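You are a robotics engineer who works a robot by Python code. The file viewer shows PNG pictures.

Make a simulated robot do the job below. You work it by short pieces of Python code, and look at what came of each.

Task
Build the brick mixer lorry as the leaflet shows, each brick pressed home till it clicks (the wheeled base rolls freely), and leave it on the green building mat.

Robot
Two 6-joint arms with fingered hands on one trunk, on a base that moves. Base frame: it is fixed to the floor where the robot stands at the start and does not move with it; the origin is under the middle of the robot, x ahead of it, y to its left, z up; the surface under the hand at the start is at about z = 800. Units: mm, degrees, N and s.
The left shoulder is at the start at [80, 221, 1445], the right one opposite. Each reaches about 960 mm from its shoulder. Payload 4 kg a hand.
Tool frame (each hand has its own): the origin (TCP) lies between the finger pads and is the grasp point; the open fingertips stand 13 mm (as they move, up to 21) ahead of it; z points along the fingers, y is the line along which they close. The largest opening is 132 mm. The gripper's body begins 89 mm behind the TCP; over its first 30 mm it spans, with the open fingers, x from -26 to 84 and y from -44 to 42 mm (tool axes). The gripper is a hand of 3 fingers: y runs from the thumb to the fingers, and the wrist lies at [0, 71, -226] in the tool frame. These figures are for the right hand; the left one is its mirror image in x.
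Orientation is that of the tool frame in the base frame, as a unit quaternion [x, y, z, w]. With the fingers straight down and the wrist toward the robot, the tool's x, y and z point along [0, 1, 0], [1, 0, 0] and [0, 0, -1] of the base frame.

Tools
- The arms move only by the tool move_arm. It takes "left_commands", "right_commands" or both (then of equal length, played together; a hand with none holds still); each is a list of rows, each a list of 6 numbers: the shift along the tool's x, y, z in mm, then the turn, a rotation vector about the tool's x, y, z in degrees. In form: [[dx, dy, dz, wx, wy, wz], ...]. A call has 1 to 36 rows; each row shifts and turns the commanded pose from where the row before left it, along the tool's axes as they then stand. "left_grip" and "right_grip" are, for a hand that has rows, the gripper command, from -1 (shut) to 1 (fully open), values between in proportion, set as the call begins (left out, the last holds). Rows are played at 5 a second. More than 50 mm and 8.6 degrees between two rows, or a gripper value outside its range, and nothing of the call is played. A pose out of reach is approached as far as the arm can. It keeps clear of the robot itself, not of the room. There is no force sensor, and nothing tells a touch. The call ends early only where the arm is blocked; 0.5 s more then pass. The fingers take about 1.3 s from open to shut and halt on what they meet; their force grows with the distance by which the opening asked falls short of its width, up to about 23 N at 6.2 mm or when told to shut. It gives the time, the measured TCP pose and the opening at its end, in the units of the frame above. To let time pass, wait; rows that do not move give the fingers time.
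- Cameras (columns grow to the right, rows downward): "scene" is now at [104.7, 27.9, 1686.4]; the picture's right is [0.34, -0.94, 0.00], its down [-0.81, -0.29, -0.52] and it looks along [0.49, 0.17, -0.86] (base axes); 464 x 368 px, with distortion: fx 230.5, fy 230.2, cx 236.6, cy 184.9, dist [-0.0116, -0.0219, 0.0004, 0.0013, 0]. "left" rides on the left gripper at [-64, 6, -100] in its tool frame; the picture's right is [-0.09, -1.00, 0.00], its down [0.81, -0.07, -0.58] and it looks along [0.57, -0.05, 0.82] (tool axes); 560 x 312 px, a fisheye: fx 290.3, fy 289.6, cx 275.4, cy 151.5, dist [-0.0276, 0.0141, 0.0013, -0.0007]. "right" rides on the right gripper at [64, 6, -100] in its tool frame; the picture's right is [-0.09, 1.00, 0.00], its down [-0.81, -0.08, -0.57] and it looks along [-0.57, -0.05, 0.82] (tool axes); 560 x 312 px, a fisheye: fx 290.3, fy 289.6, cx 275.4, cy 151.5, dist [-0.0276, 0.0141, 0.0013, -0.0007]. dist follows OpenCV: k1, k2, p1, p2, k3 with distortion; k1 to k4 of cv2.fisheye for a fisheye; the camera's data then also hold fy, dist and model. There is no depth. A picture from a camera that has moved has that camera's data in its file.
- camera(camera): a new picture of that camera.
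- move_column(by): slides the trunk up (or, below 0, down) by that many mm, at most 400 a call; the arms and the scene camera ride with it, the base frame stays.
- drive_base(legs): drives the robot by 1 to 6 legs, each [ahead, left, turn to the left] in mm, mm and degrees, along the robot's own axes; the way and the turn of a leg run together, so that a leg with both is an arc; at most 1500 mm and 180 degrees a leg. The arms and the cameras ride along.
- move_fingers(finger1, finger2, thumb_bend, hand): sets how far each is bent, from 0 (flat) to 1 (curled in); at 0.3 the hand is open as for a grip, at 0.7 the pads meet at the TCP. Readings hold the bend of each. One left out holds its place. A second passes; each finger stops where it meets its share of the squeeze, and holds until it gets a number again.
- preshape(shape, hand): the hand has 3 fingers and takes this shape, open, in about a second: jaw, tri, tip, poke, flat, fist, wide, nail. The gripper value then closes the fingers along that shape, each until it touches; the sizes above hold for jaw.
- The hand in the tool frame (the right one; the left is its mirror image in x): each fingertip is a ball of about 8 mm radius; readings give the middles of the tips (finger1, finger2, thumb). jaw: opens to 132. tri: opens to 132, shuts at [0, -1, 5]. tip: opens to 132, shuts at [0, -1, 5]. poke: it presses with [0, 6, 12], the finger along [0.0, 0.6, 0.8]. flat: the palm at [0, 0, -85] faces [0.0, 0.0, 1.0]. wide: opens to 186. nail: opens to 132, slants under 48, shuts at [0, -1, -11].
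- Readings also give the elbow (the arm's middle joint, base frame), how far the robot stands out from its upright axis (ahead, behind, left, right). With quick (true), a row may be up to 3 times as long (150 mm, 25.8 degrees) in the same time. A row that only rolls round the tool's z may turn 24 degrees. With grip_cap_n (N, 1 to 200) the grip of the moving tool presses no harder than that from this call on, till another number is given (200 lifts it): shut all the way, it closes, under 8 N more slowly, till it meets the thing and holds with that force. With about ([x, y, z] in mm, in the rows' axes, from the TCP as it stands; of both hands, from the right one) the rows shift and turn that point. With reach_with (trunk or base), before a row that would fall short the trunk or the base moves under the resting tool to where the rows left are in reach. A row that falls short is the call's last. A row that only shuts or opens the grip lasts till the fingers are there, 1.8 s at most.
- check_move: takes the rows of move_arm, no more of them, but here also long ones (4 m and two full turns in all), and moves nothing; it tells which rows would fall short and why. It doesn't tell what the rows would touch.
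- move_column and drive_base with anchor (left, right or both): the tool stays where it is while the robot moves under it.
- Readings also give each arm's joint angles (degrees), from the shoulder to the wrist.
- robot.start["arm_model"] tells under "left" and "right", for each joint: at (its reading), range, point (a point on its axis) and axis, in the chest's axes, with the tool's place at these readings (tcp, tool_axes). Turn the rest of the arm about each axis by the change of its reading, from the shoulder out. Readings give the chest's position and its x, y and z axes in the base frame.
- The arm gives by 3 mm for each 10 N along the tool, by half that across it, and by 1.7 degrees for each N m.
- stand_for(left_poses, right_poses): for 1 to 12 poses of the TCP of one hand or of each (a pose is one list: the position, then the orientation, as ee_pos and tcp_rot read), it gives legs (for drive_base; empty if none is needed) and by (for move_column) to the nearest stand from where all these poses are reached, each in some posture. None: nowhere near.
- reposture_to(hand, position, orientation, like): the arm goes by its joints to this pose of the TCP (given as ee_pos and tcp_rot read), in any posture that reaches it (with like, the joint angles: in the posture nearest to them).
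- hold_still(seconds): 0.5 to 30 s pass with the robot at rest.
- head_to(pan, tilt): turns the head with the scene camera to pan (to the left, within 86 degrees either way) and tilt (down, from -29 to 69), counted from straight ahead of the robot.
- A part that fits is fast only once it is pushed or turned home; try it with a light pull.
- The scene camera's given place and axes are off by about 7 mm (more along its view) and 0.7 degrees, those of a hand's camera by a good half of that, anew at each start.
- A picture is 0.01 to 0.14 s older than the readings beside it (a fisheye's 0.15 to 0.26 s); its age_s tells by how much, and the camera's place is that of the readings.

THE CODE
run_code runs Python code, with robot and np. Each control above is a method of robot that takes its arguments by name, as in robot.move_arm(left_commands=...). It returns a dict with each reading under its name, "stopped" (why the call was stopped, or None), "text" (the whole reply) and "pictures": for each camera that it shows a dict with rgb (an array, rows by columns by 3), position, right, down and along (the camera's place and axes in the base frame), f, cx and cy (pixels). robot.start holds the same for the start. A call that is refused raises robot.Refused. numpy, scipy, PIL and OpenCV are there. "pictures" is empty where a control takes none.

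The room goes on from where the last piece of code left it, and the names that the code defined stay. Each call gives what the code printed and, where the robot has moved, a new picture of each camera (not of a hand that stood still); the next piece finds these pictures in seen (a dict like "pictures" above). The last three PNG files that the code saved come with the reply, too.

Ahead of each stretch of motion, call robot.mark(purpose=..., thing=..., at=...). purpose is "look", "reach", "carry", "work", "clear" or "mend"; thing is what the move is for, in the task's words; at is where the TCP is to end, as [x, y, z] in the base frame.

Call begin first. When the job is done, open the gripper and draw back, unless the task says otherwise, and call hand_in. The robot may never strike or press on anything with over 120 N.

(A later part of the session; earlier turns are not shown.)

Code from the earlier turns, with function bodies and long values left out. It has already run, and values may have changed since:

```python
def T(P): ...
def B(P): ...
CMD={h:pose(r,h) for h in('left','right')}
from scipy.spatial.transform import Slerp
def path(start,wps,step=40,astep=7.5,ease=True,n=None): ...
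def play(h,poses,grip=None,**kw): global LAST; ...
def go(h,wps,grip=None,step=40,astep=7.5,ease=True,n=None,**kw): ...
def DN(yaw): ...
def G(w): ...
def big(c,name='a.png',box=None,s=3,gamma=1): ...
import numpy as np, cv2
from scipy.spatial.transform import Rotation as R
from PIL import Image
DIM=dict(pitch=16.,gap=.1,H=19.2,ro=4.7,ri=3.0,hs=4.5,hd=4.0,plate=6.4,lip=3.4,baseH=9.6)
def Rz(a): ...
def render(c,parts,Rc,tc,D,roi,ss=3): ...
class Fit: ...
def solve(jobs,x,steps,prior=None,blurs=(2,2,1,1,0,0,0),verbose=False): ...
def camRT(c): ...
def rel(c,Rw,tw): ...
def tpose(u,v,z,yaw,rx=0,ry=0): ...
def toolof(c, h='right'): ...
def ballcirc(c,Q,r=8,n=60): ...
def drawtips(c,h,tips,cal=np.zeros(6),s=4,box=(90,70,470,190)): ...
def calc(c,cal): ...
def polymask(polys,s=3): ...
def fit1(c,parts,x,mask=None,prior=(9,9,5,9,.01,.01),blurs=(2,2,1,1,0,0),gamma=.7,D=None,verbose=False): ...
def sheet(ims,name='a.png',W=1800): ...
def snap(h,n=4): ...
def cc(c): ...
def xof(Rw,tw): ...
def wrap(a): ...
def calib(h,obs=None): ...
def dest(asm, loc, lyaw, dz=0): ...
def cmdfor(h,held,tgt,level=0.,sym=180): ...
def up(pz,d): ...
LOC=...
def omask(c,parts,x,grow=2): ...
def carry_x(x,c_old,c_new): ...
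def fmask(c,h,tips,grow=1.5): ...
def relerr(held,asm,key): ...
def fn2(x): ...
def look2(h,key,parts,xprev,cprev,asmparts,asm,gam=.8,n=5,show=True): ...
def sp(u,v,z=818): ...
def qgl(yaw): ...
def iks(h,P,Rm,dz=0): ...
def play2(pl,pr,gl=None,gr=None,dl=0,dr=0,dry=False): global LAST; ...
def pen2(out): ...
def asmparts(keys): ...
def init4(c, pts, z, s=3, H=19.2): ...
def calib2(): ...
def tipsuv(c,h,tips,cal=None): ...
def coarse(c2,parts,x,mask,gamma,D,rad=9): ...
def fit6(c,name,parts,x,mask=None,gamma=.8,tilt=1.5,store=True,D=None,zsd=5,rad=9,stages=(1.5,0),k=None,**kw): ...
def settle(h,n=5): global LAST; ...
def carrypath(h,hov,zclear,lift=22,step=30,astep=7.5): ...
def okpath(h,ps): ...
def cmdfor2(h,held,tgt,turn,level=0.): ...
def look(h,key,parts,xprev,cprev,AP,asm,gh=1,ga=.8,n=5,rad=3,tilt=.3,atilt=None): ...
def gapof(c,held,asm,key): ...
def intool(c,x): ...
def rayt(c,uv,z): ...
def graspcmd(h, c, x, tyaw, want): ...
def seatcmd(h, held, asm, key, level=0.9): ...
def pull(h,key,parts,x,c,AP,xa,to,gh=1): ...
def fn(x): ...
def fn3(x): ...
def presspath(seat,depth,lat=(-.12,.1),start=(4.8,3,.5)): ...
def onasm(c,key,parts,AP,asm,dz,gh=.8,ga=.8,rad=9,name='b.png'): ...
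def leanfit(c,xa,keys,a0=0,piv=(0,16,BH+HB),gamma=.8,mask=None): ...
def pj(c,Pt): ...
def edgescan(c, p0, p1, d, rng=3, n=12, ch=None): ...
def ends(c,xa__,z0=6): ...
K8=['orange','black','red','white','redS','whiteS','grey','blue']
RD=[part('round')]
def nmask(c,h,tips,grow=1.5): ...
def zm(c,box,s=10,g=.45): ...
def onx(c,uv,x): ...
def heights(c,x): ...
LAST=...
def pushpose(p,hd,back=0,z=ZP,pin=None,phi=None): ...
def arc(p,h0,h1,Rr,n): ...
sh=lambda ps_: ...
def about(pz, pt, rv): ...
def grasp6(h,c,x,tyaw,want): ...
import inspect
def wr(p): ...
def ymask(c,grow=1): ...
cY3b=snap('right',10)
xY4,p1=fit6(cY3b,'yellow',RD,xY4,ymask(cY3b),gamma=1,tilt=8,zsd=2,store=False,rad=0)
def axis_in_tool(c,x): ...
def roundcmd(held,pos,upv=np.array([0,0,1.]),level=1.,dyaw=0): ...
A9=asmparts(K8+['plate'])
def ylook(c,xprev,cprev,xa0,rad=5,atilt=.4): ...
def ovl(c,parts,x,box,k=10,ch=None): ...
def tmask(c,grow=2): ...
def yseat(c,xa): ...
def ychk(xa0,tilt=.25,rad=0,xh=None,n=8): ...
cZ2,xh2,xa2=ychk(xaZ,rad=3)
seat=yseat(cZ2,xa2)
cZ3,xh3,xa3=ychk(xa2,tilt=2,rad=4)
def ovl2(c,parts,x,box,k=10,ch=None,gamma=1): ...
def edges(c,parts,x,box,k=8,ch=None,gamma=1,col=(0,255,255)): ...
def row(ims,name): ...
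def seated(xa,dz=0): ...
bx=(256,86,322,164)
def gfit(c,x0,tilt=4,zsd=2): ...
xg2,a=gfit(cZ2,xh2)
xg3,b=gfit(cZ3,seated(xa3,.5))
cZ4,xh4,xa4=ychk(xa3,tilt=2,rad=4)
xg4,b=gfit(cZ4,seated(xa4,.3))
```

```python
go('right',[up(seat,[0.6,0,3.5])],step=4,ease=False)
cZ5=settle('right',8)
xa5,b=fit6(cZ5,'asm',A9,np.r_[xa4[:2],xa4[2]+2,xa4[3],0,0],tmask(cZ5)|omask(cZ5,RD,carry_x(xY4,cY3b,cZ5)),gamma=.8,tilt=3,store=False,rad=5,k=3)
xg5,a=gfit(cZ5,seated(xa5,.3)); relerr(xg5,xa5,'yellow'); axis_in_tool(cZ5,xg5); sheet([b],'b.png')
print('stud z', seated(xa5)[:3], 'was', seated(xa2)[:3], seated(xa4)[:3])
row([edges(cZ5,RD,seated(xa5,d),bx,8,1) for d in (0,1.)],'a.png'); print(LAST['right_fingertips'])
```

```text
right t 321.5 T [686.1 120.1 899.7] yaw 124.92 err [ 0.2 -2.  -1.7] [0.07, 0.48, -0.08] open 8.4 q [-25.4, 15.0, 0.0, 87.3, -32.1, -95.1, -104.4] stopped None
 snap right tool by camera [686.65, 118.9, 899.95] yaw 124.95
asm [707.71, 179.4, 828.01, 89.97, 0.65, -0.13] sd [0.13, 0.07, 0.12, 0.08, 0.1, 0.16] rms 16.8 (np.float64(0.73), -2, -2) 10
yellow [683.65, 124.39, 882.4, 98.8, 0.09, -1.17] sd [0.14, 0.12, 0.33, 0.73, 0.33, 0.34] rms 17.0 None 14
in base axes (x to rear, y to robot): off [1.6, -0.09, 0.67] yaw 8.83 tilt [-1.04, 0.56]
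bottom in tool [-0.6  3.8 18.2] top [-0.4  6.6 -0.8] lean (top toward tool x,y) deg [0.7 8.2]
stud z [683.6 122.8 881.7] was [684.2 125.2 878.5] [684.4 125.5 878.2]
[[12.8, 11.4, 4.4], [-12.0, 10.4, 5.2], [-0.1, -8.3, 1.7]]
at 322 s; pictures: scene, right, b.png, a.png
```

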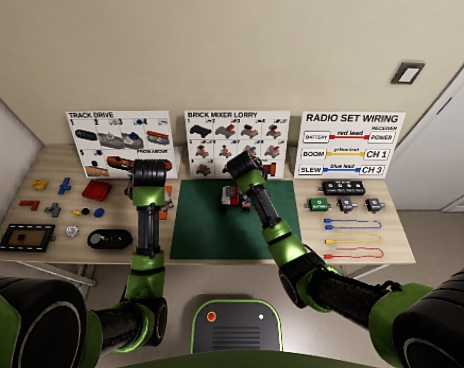

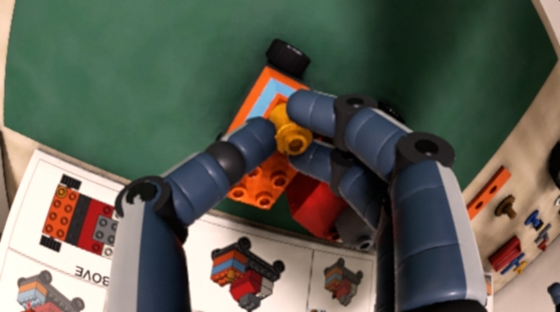

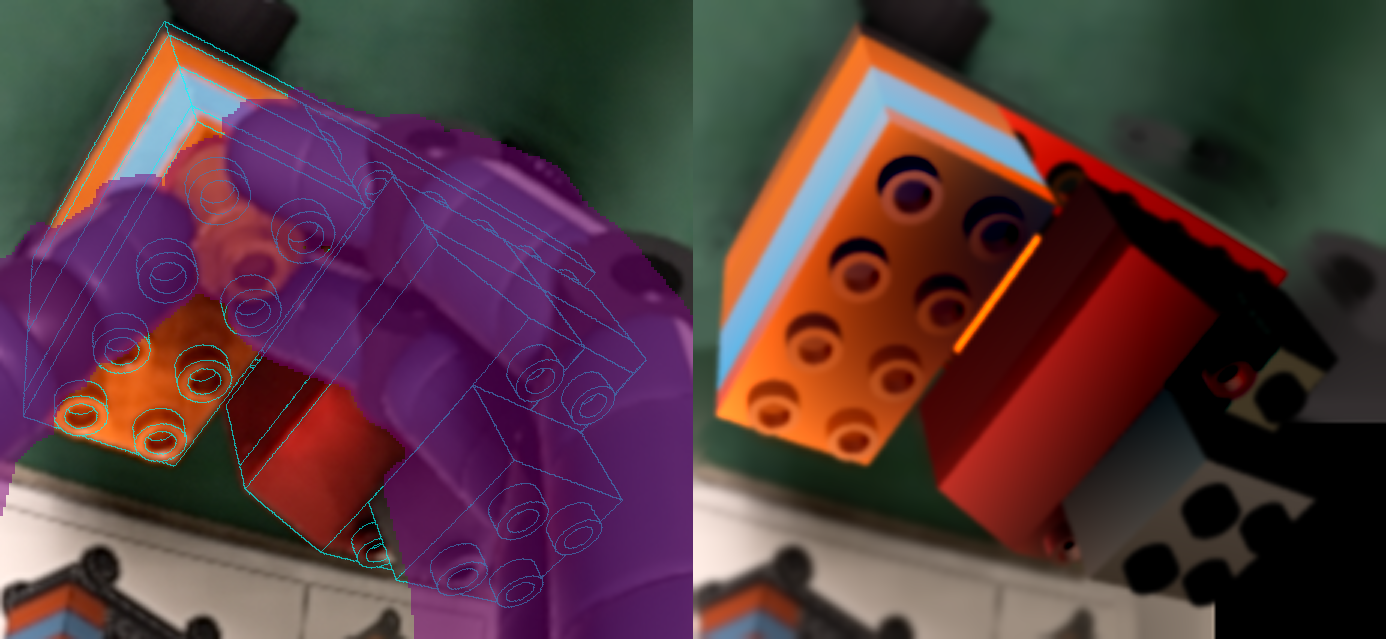

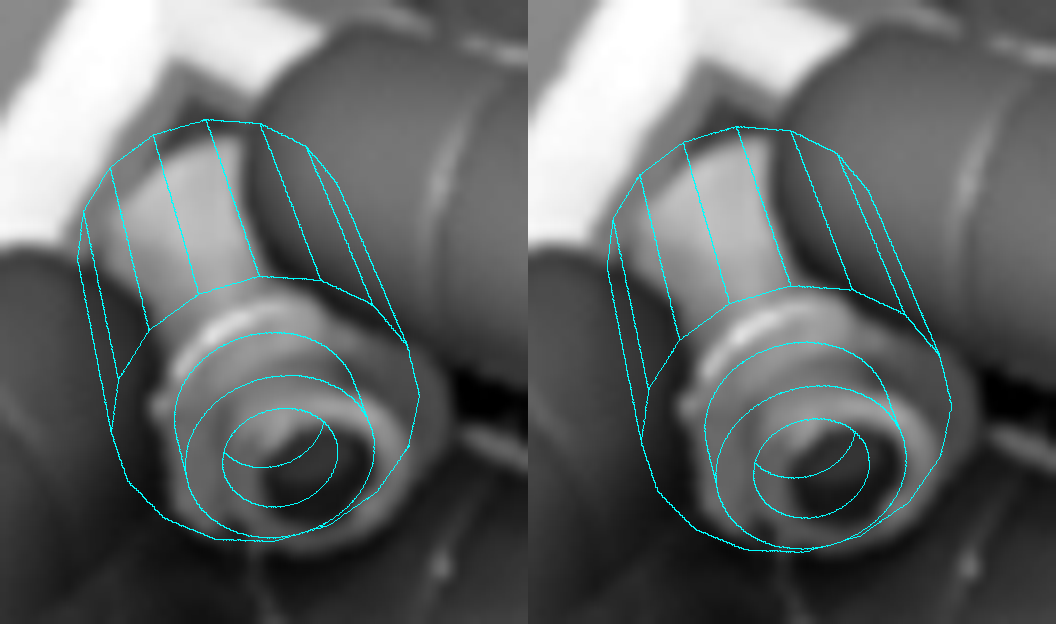

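```python
best=[]
for t in ((-2.3,0),(-2.3,-1.5),(-1,-1)):
    x0=carry_x(xa4,cZ4,cZ5); Ra,ta=tpose(*x0); piv=ta+Ra@np.array(LOC['yellow'][0])
    dR=R.from_rotvec(B([t[0],t[1],0]),degrees=True).as_matrix(); x0=xof(dR@Ra,piv+dR@(ta-piv))
    xa5,b=fit6(cZ5,'asm',A9,x0,tmask(cZ5)|omask(cZ5,RD,carry_x(xY4,cY3b,cZ5)),gamma=.8,tilt=3,store=False,rad=0,k=3,stages=(1,0,0)); relerr(xg5,xa5,'yellow'); best.append((xa5,b))
    print('  stud',seated(xa5)[:3])
sheet([best[0][1]],'b.png')
bb=(222,30,330,215)
row([Image.fromarray(c['rgb']).crop(bb).resize((108*5,185*5),Image.BICUBIC) for c in (cZ2,cZ4,cZ5)],'a.png')
```

```text
asm [708.68, 177.45, 826.02, 88.95, -1.88, -0.32] sd [0.09, 0.07, 0.1, 0.07, 0.09, 0.12] rms 15.4 None 9
in base axes (x to rear, y to robot): off [0.68, -0.3, 0.35] yaw 9.85 tilt [-0.81, -1.98]
  stud [683.3 123.7 882.1]
asm [708.48, 177.79, 826.59, 89.21, -1.29, -0.45] sd [0.1, 0.06, 0.1, 0.07, 0.09, 0.12] rms 15.8 None 11
in base axes (x to rear, y to robot): off [1.02, -0.37, 0.39] yaw 9.59 tilt [-0.69, -1.39]
  stud [683.3 123.4 882. ]
asm [707.83, 179.7, 827.88, 90.03, 0.8, -0.11] sd [0.11, 0.07, 0.12, 0.07, 0.09, 0.14] rms 16.7 None 16
in base axes (x to rear, y to robot): off [1.46, 0.09, 0.93] yaw 8.78 tilt [-1.05, 0.71]
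  stud [683.7 122.9 881.4]
at 322 s; pictures: b.png, a.png
```

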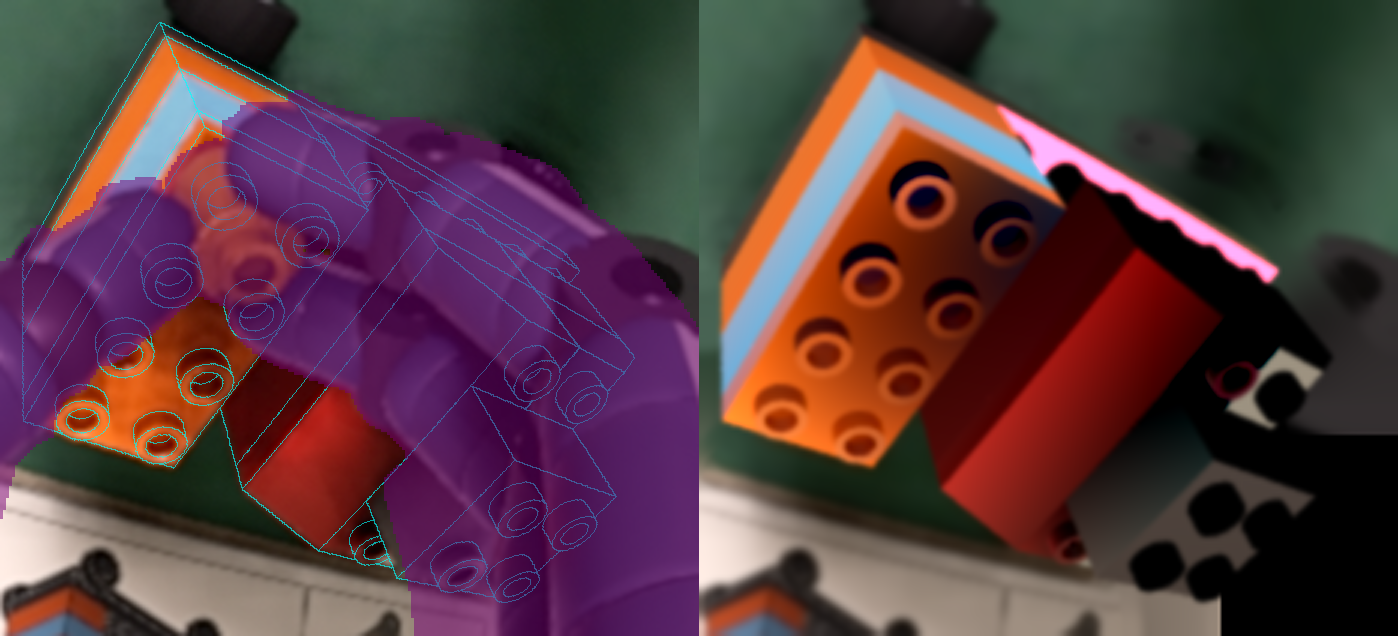

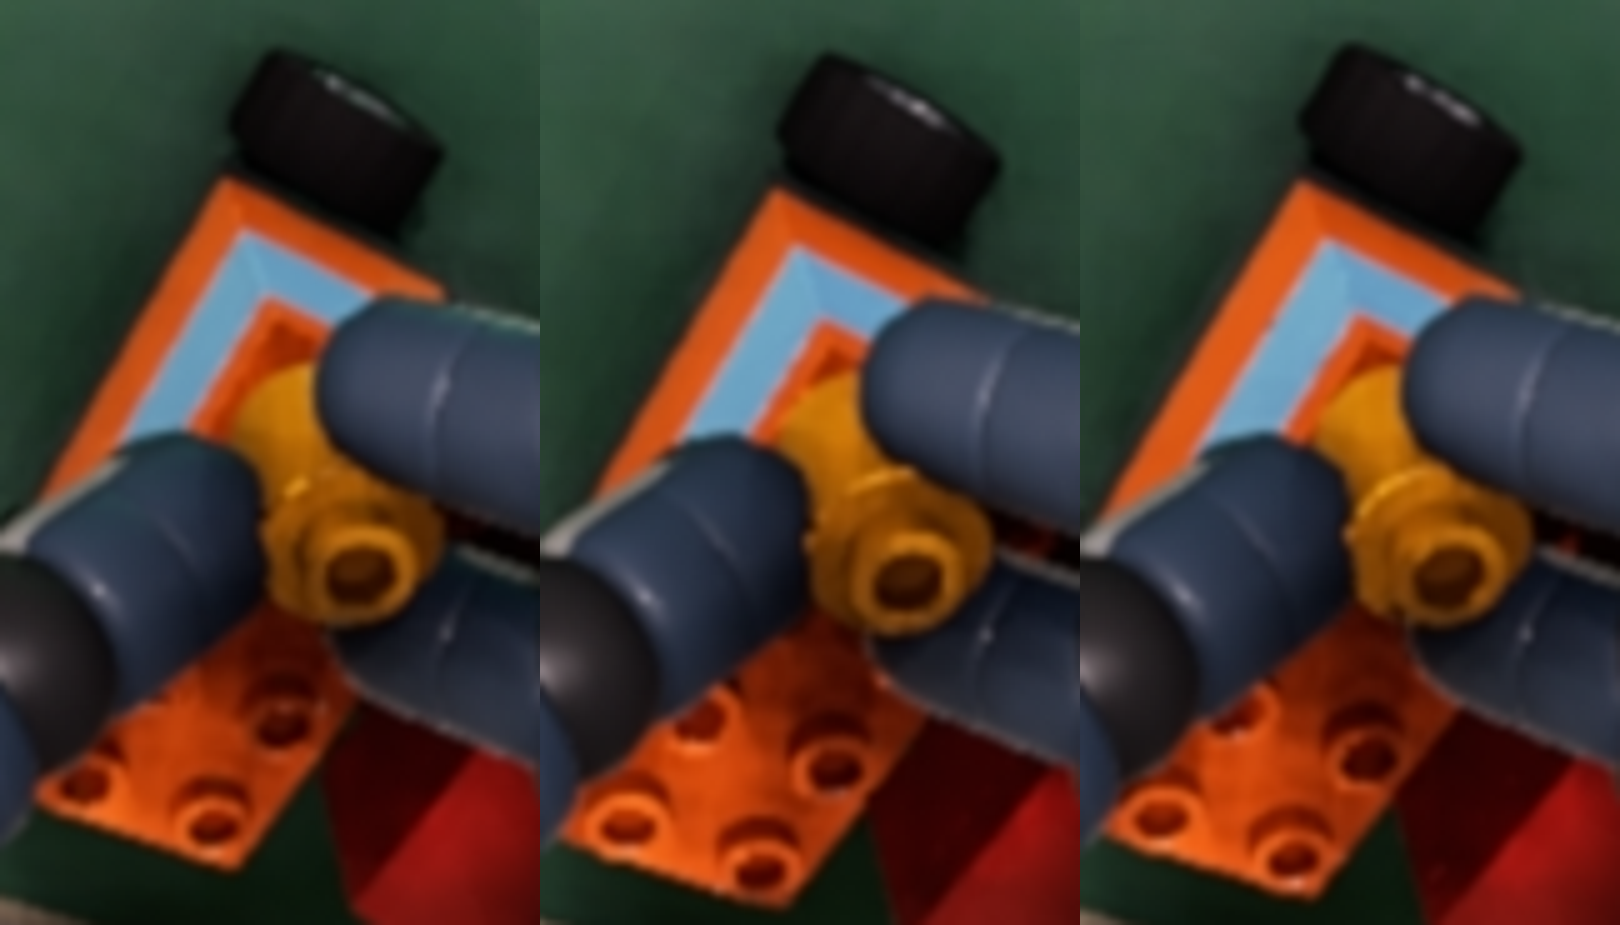

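```python
go('right',[up(seat,[0.3,0,-1.2])],step=3,ease=False)
robot.mark(purpose='clear',thing='yellow round brick',at=[float(v) for v in up(seat,[-40,-30,40])[0]])
play('right',[CMD['right']],G(40),grip_cap_n=200)
cZ6=settle('right',10)
xa6,b=fit6(cZ6,'asm',A9,xa2,tmask(cZ6)|omask(cZ6,RD,seated(xa2),3),gamma=.8,tilt=.5,store=False,rad=5,k=3)
xg6,a=gfit(cZ6,seated(xa6,.3)); relerr(xg6,xa6,'yellow'); sheet([b],'b.png')
big(cZ6,'a.png',box=(190,20,420,260),s=4.5,gamma=.8); print(LAST['right_fingertips'])
```

```text
right t 322.8 T [686.8 118.1 896.1] yaw 124.92 err [ 1.2 -4.1 -0.6] [0.18, 0.5, -0.08] open 8.4 q [-25.4, 15.0, 0.0, 86.7, -32.0, -94.5, -104.0] stopped None
right t 324.2 T [686.7 117.8 895.6] yaw 124.92 err [ 1.1 -4.4 -1.1] [0.18, 0.5, -0.08] open 40.9 q [-25.4, 14.9, 0.0, 86.7, -32.0, -94.4, -104.0] stopped None
 snap right tool by camera [686.92, 118.21, 895.96] yaw 124.91
asm [709.29, 178.2, 824.61, 88.68, 0.15, -0.51] sd [0.08, 0.05, 0.09, 0.06, 0.07, 0.09] rms 17.7 (np.float64(0.79), -4, -2) 5
yellow [684.36, 123.25, 878.16, 88.57, 0.68, -1.15] sd [0.06, 0.06, 0.15, 0.39, 0.19, 0.17] rms 10.9 None 11
in base axes (x to rear, y to robot): off [0.64, -0.81, -0.49] yaw -0.11 tilt [-0.63, -0.54]
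[[12.0, 28.4, 4.4], [-11.8, 27.5, 4.6], [-0.2, -29.0, 4.7]]
at 325 s; pictures: scene, right, b.png, a.png
```

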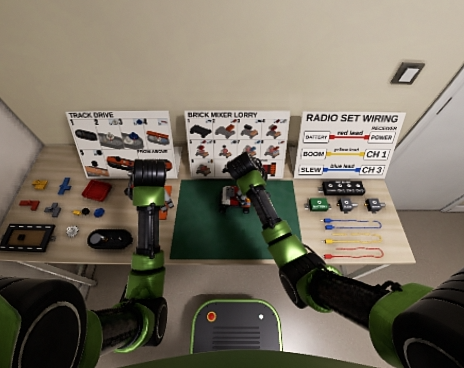

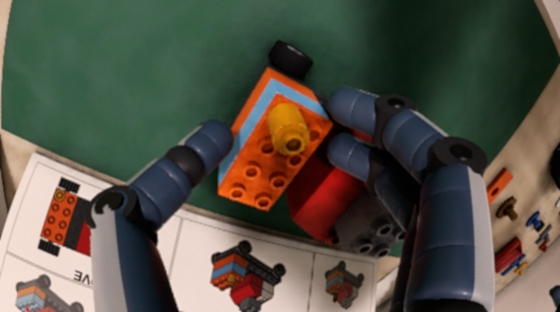

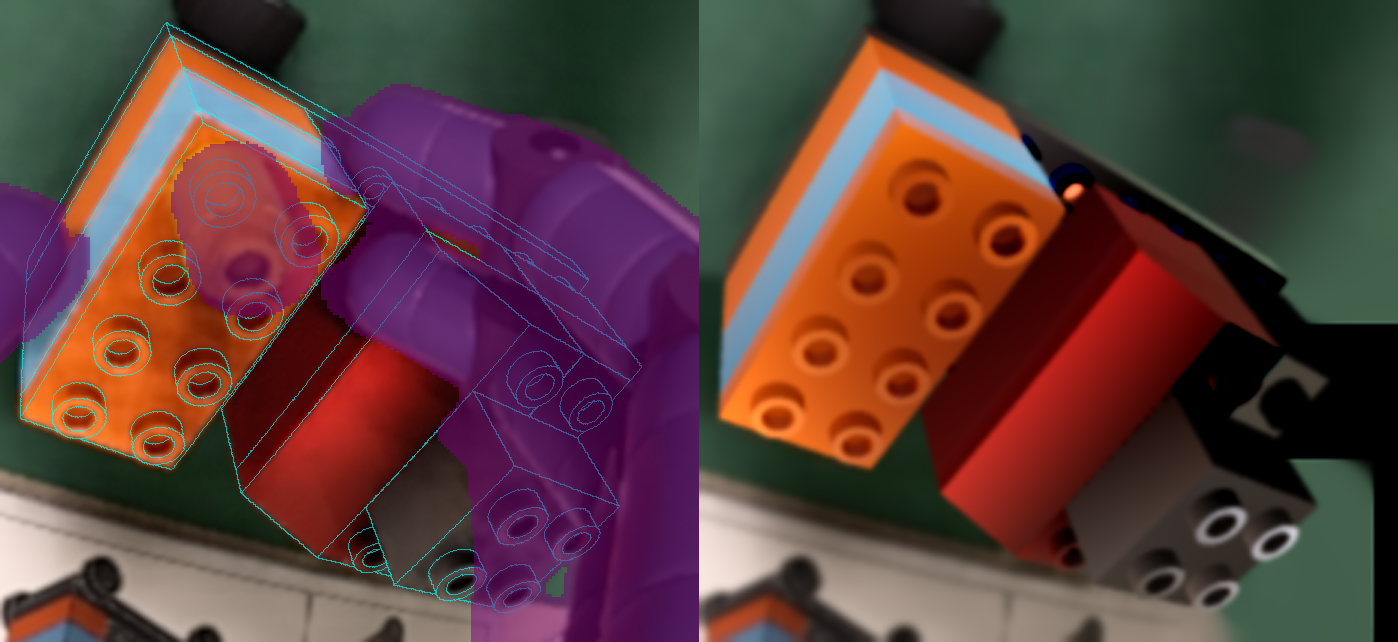

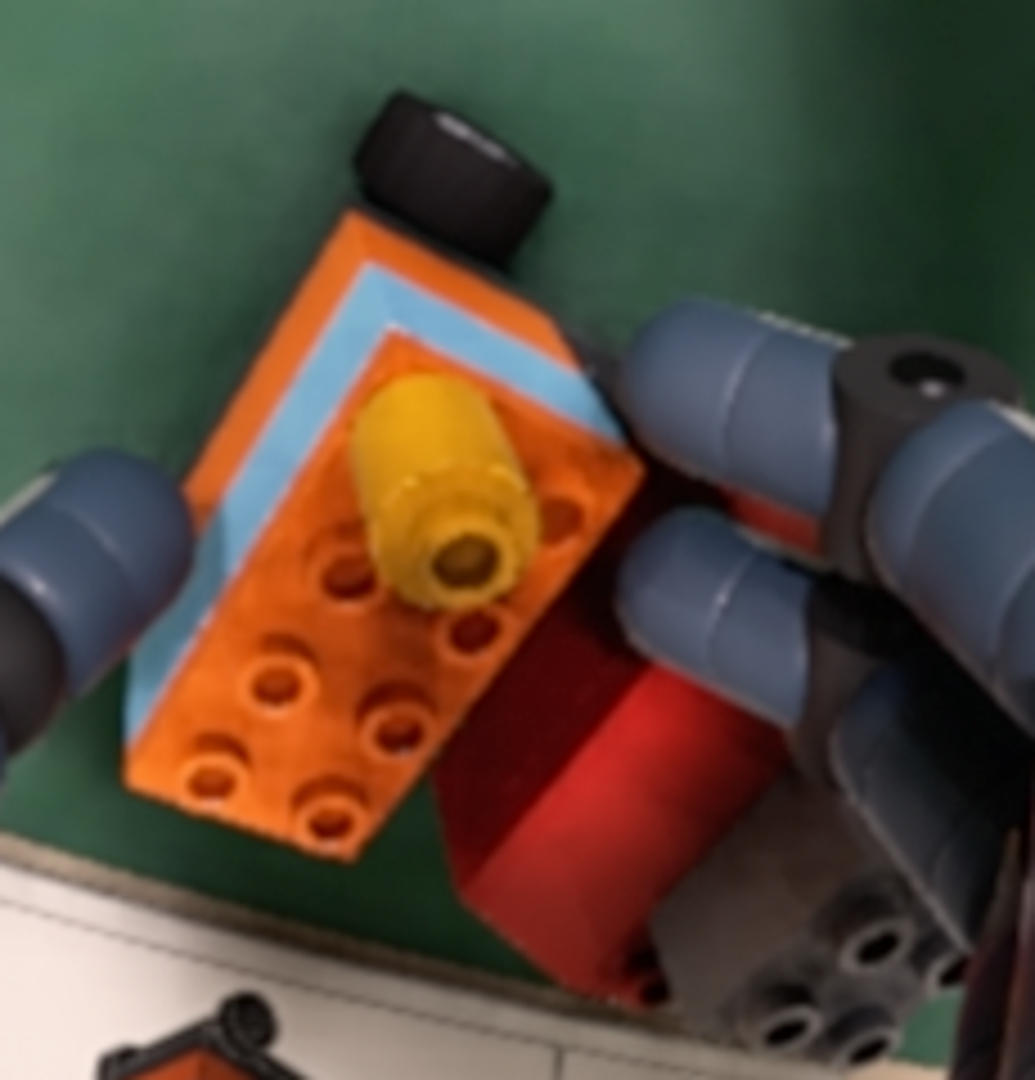

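```python
A10=asmparts(K8+['plate','yellow'])
def tilted(yaw,t): return DN(yaw)@R.from_rotvec([0,-np.radians(t),0]).as_matrix()
V1=(B([622,100,898]),tilted(116,14)); print('tool z in table axes',T(V1[1][:,2]))
def fakecam(pose):
    P,Rt=toolof(cZ6,'right'); c=dict(cZ6); D=pose[1]@Rt.T
    c['position']=pose[0]+D@(np.array(cZ6['position'])-P)
    for k in('right','down','along'): c[k]=D@np.array(cZ6[k])
    c['rgb']=np.zeros_like(cZ6['rgb']); return c
cf=fakecam(V1); m=fmask(cf,'right',[[12,74,5],[-12,74,5],[0,-75,4]]); cf['rgb'][m]=(40,50,110)
edges(cf,A10,xa6,(0,0,560,312),2).save('a.png'); print(T(cf['position']))
c0=CMD['right']; sl=Slerp([0,1],R.from_matrix([c0[1],V1[1]]))
pr=path(c0,[(up(c0,[-3,-3,16])[0],c0[1]),(B([655,106,915]),sl(.5).as_matrix()),V1],step=18,astep=5)
okpath('right',pr)
for p_ in pr: print(np.round(T(p_[0])),end=' ')
```

```text
tool z in table axes [ 0.2  0.1 -1. ]
[542.1  67.6 979.1]
6 rows; bad [] J6 min -96.0 J7 max 105.0
[684. 121. 909.] [676. 115. 914.] [660. 108. 915.] [645. 103. 913.] [630. 101. 904.] [622. 100. 898.]
at 325 s; pictures: a.png
```

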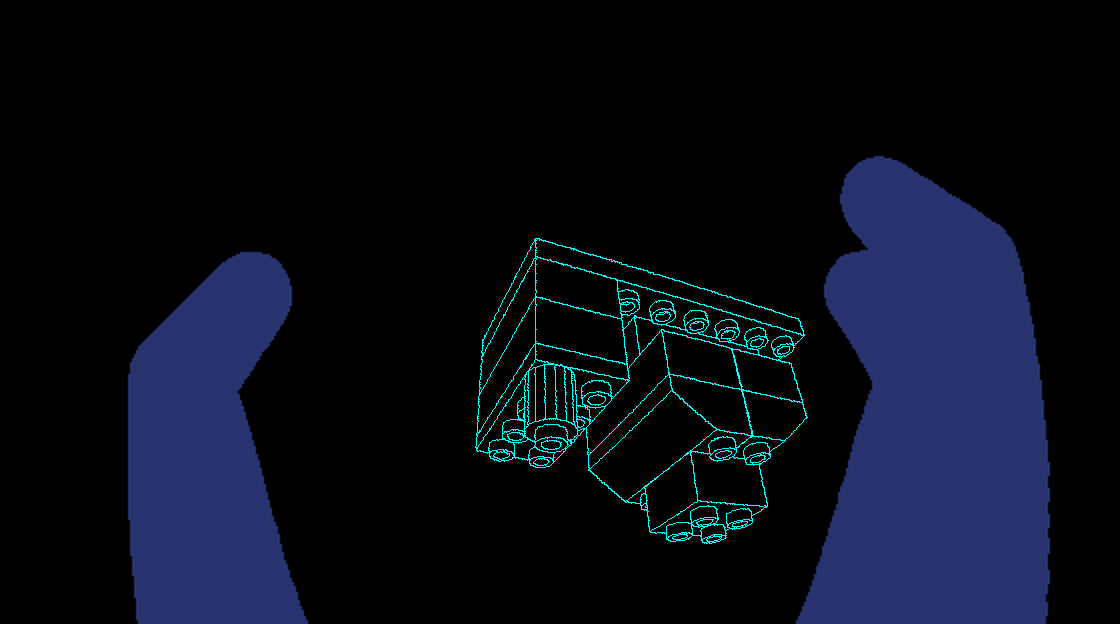

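```python
V1=(B([628,88,900]),tilted(125,14))
c0=CMD['right']; sl=Slerp([0,1],R.from_matrix([c0[1],V1[1]]))
pr=path(c0,[(up(c0,[-3,-3,16])[0],c0[1]),(B([657,103,915]),sl(.5).as_matrix()),V1],step=18,astep=5)
okpath('right',pr)
robot.mark(purpose='clear',thing='brick mixer lorry',at=[float(v) for v in V1[0]])
play('right',pr,1.0)
cV=settle('right',12)
xaV,b=fit6(cV,'asm',A10,xa6,cV['m'],gamma=.8,tilt=.7,store=False,rad=6,k=4); sheet([b],'b.png')
Image.fromarray((255*(cV['rgb']/255.)**.8).astype(np.uint8)).crop((205,85,405,290)).resize((1200,1230),Image.BICUBIC).rotate(180).save('a.png')
```

```text
6 rows; bad [] J6 min -96.0 J7 max 105.0
right t 326.5 T [629.9  86.  900.9] yaw 124.97 err [ 1.9 -2.   0.9] [0.17, 0.46, -0.03] open 132.0 q [-27.7, -3.7, 0.0, 107.8, -37.6, -85.9, -95.7] stopped None
 snap right tool by camera [629.52, 86.0, 900.09] yaw 124.99
asm [709.65, 178.95, 822.7, 88.89, -0.3, 0.4] sd [0.06, 0.05, 0.05, 0.05, 0.05, 0.06] rms 13.9 (np.float64(0.69), 0, -1) 7
at 327 s; pictures: scene, right, b.png, a.png
```

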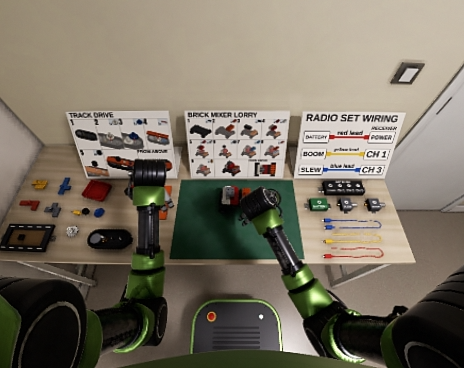

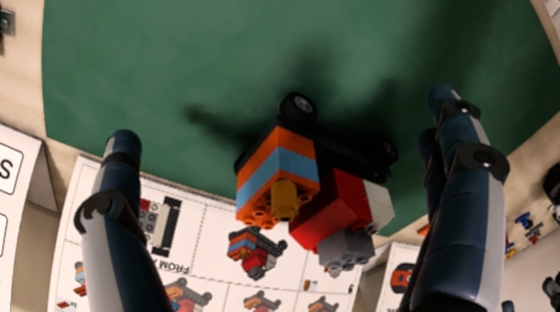

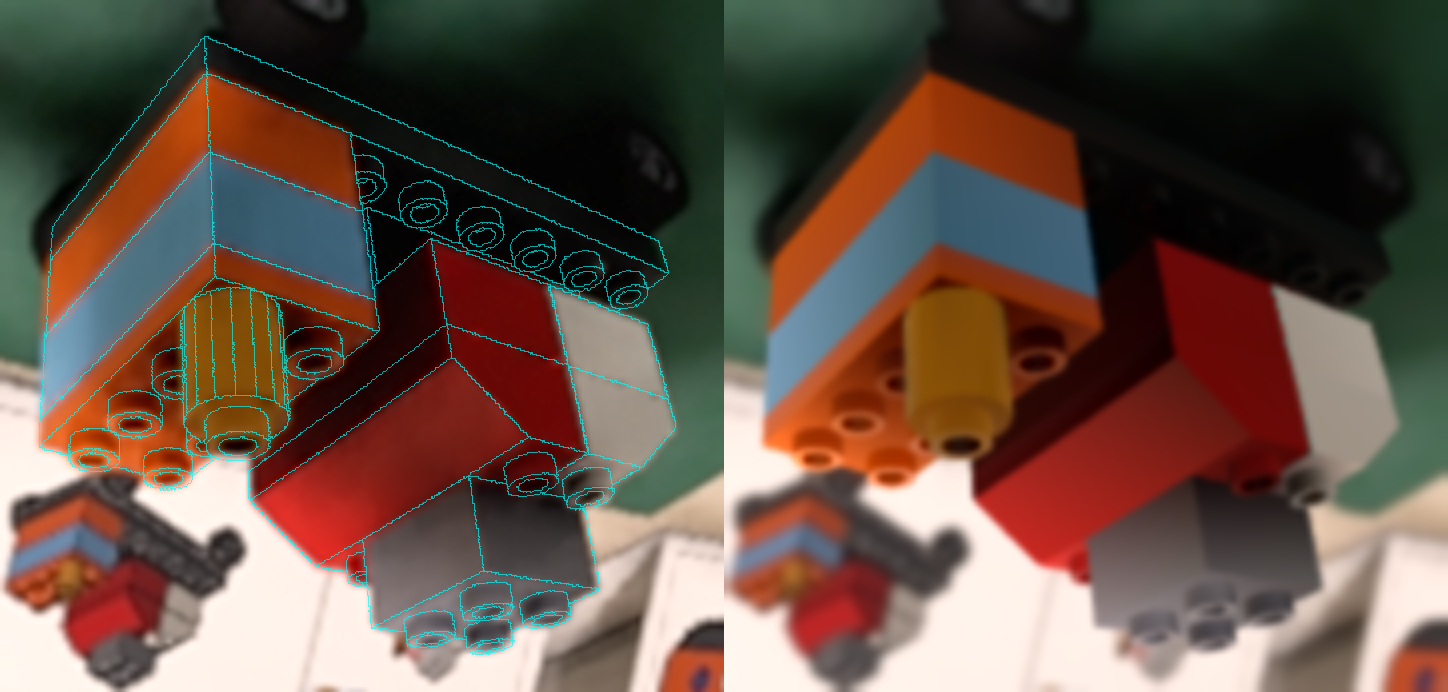

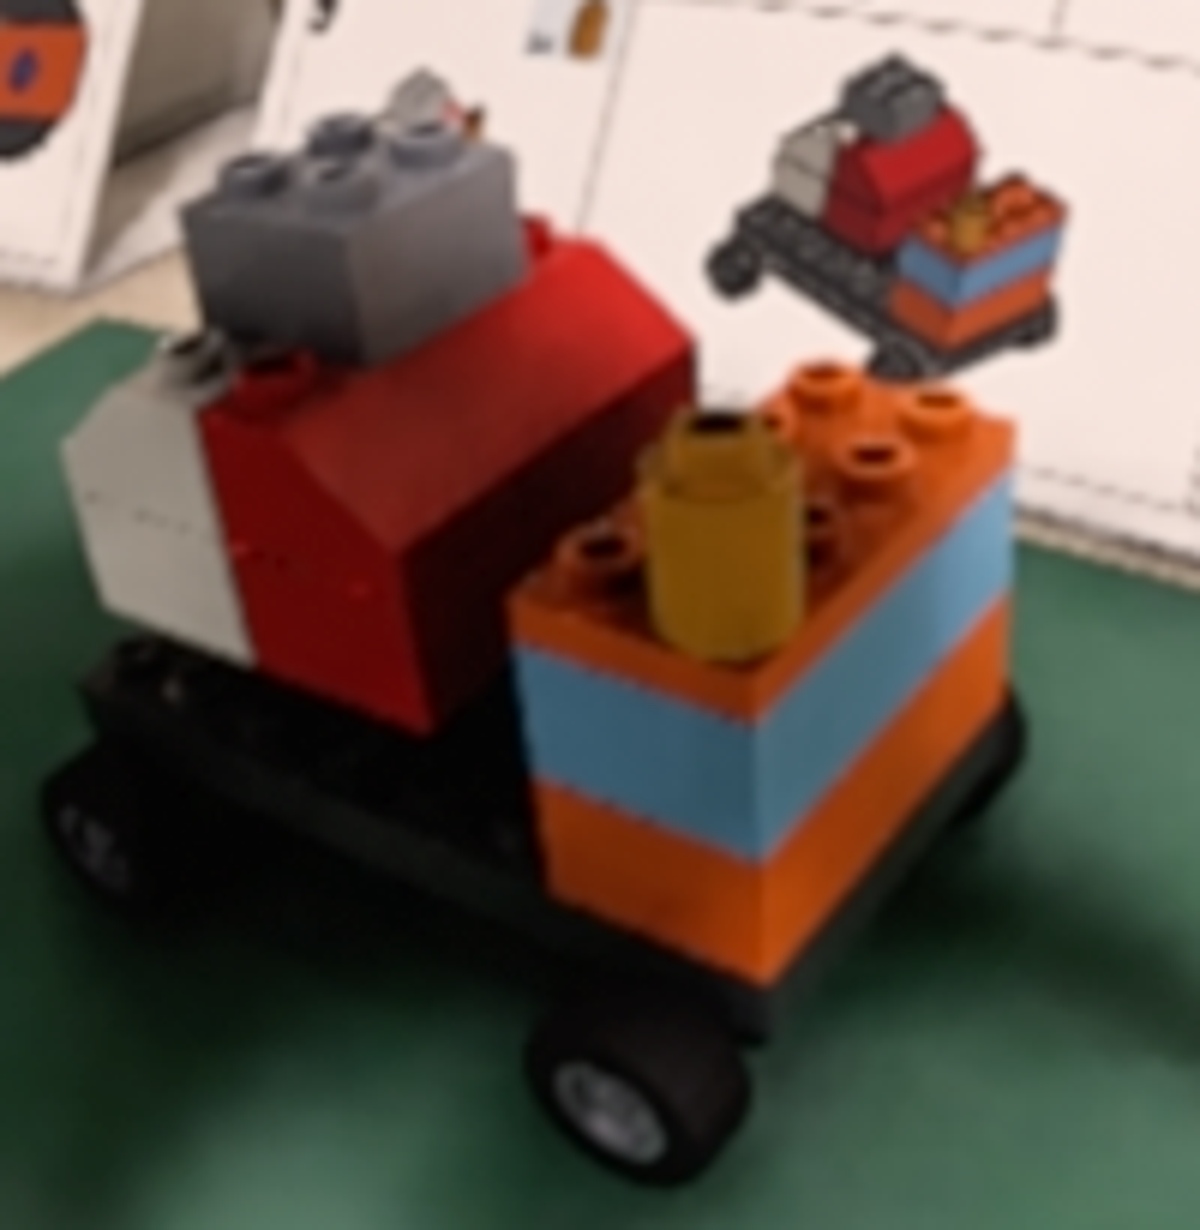

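```python
cV=dict(snap('right',24),m=cV['m'])
KA=K8+['plate','yellow']
def parts_dz(dz):
    ps=asmparts(KA)
    for k,d in dz.items():
        i=KA.index(k)+1; ps[i]=dict(ps[i]); ps[i]['pos']=ps[i]['pos']+[0,0,d]
    return ps
def cost(c,ps,x,mask,gamma):
    c2=cc(c); f=lambda x: rel(c2,*tpose(*x[:6]))+(DIM,)
    F=Fit(c2,ps,*f(x)[:2],mask=mask,gamma=gamma,D=DIM); F.blur(0); F.normal(f,x,np.array([.15,.15,.3,.3,.6,.6])); return F.rms
cab=[asmparts(KA)[KA.index(k)+1] for k in('orange','blue','plate','yellow')]
mk=cV['m']|~omask(cV,cab,xaV,4)
for gm in (1.,1.8):
    xcab,b=fit6(cV,'cab',A10,xaV,mk,gamma=gm,tilt=.7,store=False,rad=0,k=6,stages=(0,0))
    for nm,ks in (('yellow',['yellow']),('plate+yellow',['plate','yellow'])):
        print(gm,nm,[(d,round(cost(cV,parts_dz({k:d for k in ks}),xcab,mk,gm),2)) for d in(-.6,-.3,0,.3,.6,1.,1.5)])
bb=(228,150,330,235)
row([edges(cV,A10,xcab,bb,9,gamma=.8),Image.fromarray((255*(cV['rgb']/255.)**.8).astype(np.uint8)).crop(bb).resize((102*9,85*9),Image.BICUBIC)],'a.png')
```

```text
snap right tool by camera [629.52, 86.0, 900.09] yaw 124.99
cab [710.78, 179.26, 822.66, 88.44, -0.05, 0.05] sd [0.14, 0.07, 0.11, 0.09, 0.09, 0.1] rms 14.4 None 11
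1.0 yellow [(-0.6, 14.58), (-0.3, 14.38), (0, 14.39), (0.3, 14.49), (0.6, 14.59), (1.0, 14.87), (1.5, 15.3)]
1.0 plate+yellow [(-0.6, 15.57), (-0.3, 14.62), (0, 14.39), (0.3, 14.64), (0.6, 15.67), (1.0, 17.13), (1.5, 18.49)]
cab [711.18, 179.32, 822.48, 88.51, -0.11, -0.13] sd [0.12, 0.06, 0.1, 0.09, 0.08, 0.08] rms 12.6 None 12
1.8 yellow [(-0.6, 12.8), (-0.3, 12.65), (0, 12.58), (0.3, 12.7), (0.6, 12.81), (1.0, 12.99), (1.5, 13.33)]
1.8 plate+yellow [(-0.6, 13.89), (-0.3, 12.96), (0, 12.58), (0.3, 13.23), (0.6, 14.39), (1.0, 15.78), (1.5, 16.94)]
at 327 s; pictures: a.png
```

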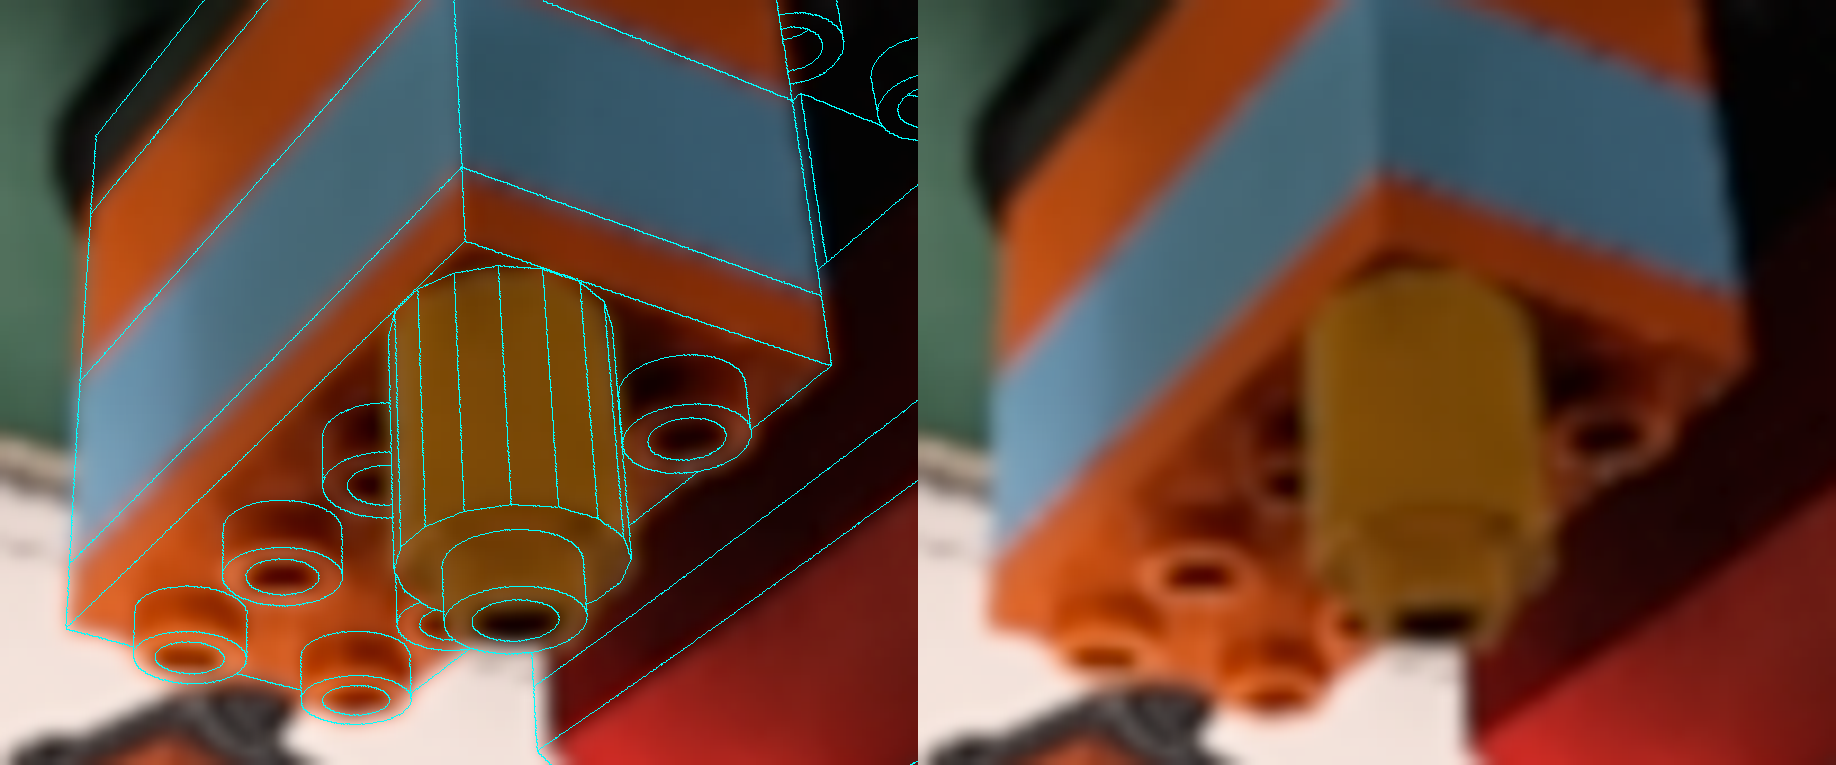

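```python
xall,b=fit6(cV,'all',A10,xaV,cV['m'],gamma=.8,tilt=.7,store=False,rad=0,k=6,stages=(0,0))
for nm,ks in (('grey',['grey']),('slopes+',['redS','whiteS','grey']),('drum',['red','white','redS','whiteS','grey']),('blue+',['blue','plate','yellow']),('cab',['orange','blue','plate','yellow'])):
    print(nm,[(d,round(cost(cV,parts_dz({k:d for k in ks}),xall,cV['m'],.8),2)) for d in(-.8,-.4,0,.4,.8,1.5)])
cW=snap('left',24); cW['m']=fmask(cW,'left',LAST['left_fingertips'])
xw,b=fit6(cW,'all',A10,xall,cW['m'],gamma=.6,tilt=.7,store=False,rad=6,k=7); sheet([b],'b.png')
Image.fromarray((255*(cV['rgb']/255.)**.45).astype(np.uint8)).crop((270,110,405,275)).resize((1080,1320),Image.BICUBIC).rotate(180).save('a.png')
Image.fromarray((255*(cW['rgb']/255.)**.5).astype(np.uint8)).crop((135,165,265,295)).resize((1040,1040),Image.BICUBIC).rotate(200).save('c.png')
```

```text
all [709.62, 178.95, 822.71, 88.9, -0.3, 0.43] sd [0.06, 0.06, 0.05, 0.05, 0.05, 0.06] rms 13.8 None 2
grey [(-0.8, 14.3), (-0.4, 13.99), (0, 13.77), (0.4, 13.76), (0.8, 14.11), (1.5, 14.75)]
slopes+ [(-0.8, 14.92), (-0.4, 14.15), (0, 13.77), (0.4, 13.94), (0.8, 14.55), (1.5, 15.66)]
drum [(-0.8, 15.05), (-0.4, 14.18), (0, 13.77), (0.4, 14.05), (0.8, 14.85), (1.5, 16.23)]
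blue+ [(-0.8, 14.73), (-0.4, 14.04), (0, 13.77), (0.4, 14.04), (0.8, 14.91), (1.5, 16.27)]
cab [(-0.8, 14.77), (-0.4, 14.02), (0, 13.77), (0.4, 14.25), (0.8, 15.27), (1.5, 16.93)]
 snap left tool by camera [639.83, 431.03, 981.54] yaw -145.15
all [704.71, 177.97, 822.69, 88.25, 0.12, 0.2] sd [0.12, 0.16, 0.14, 0.12, 0.12, 0.12] rms 11.6 (np.float64(0.8), -4, -1) 11
at 327 s; pictures: b.png, a.png, c.png
```

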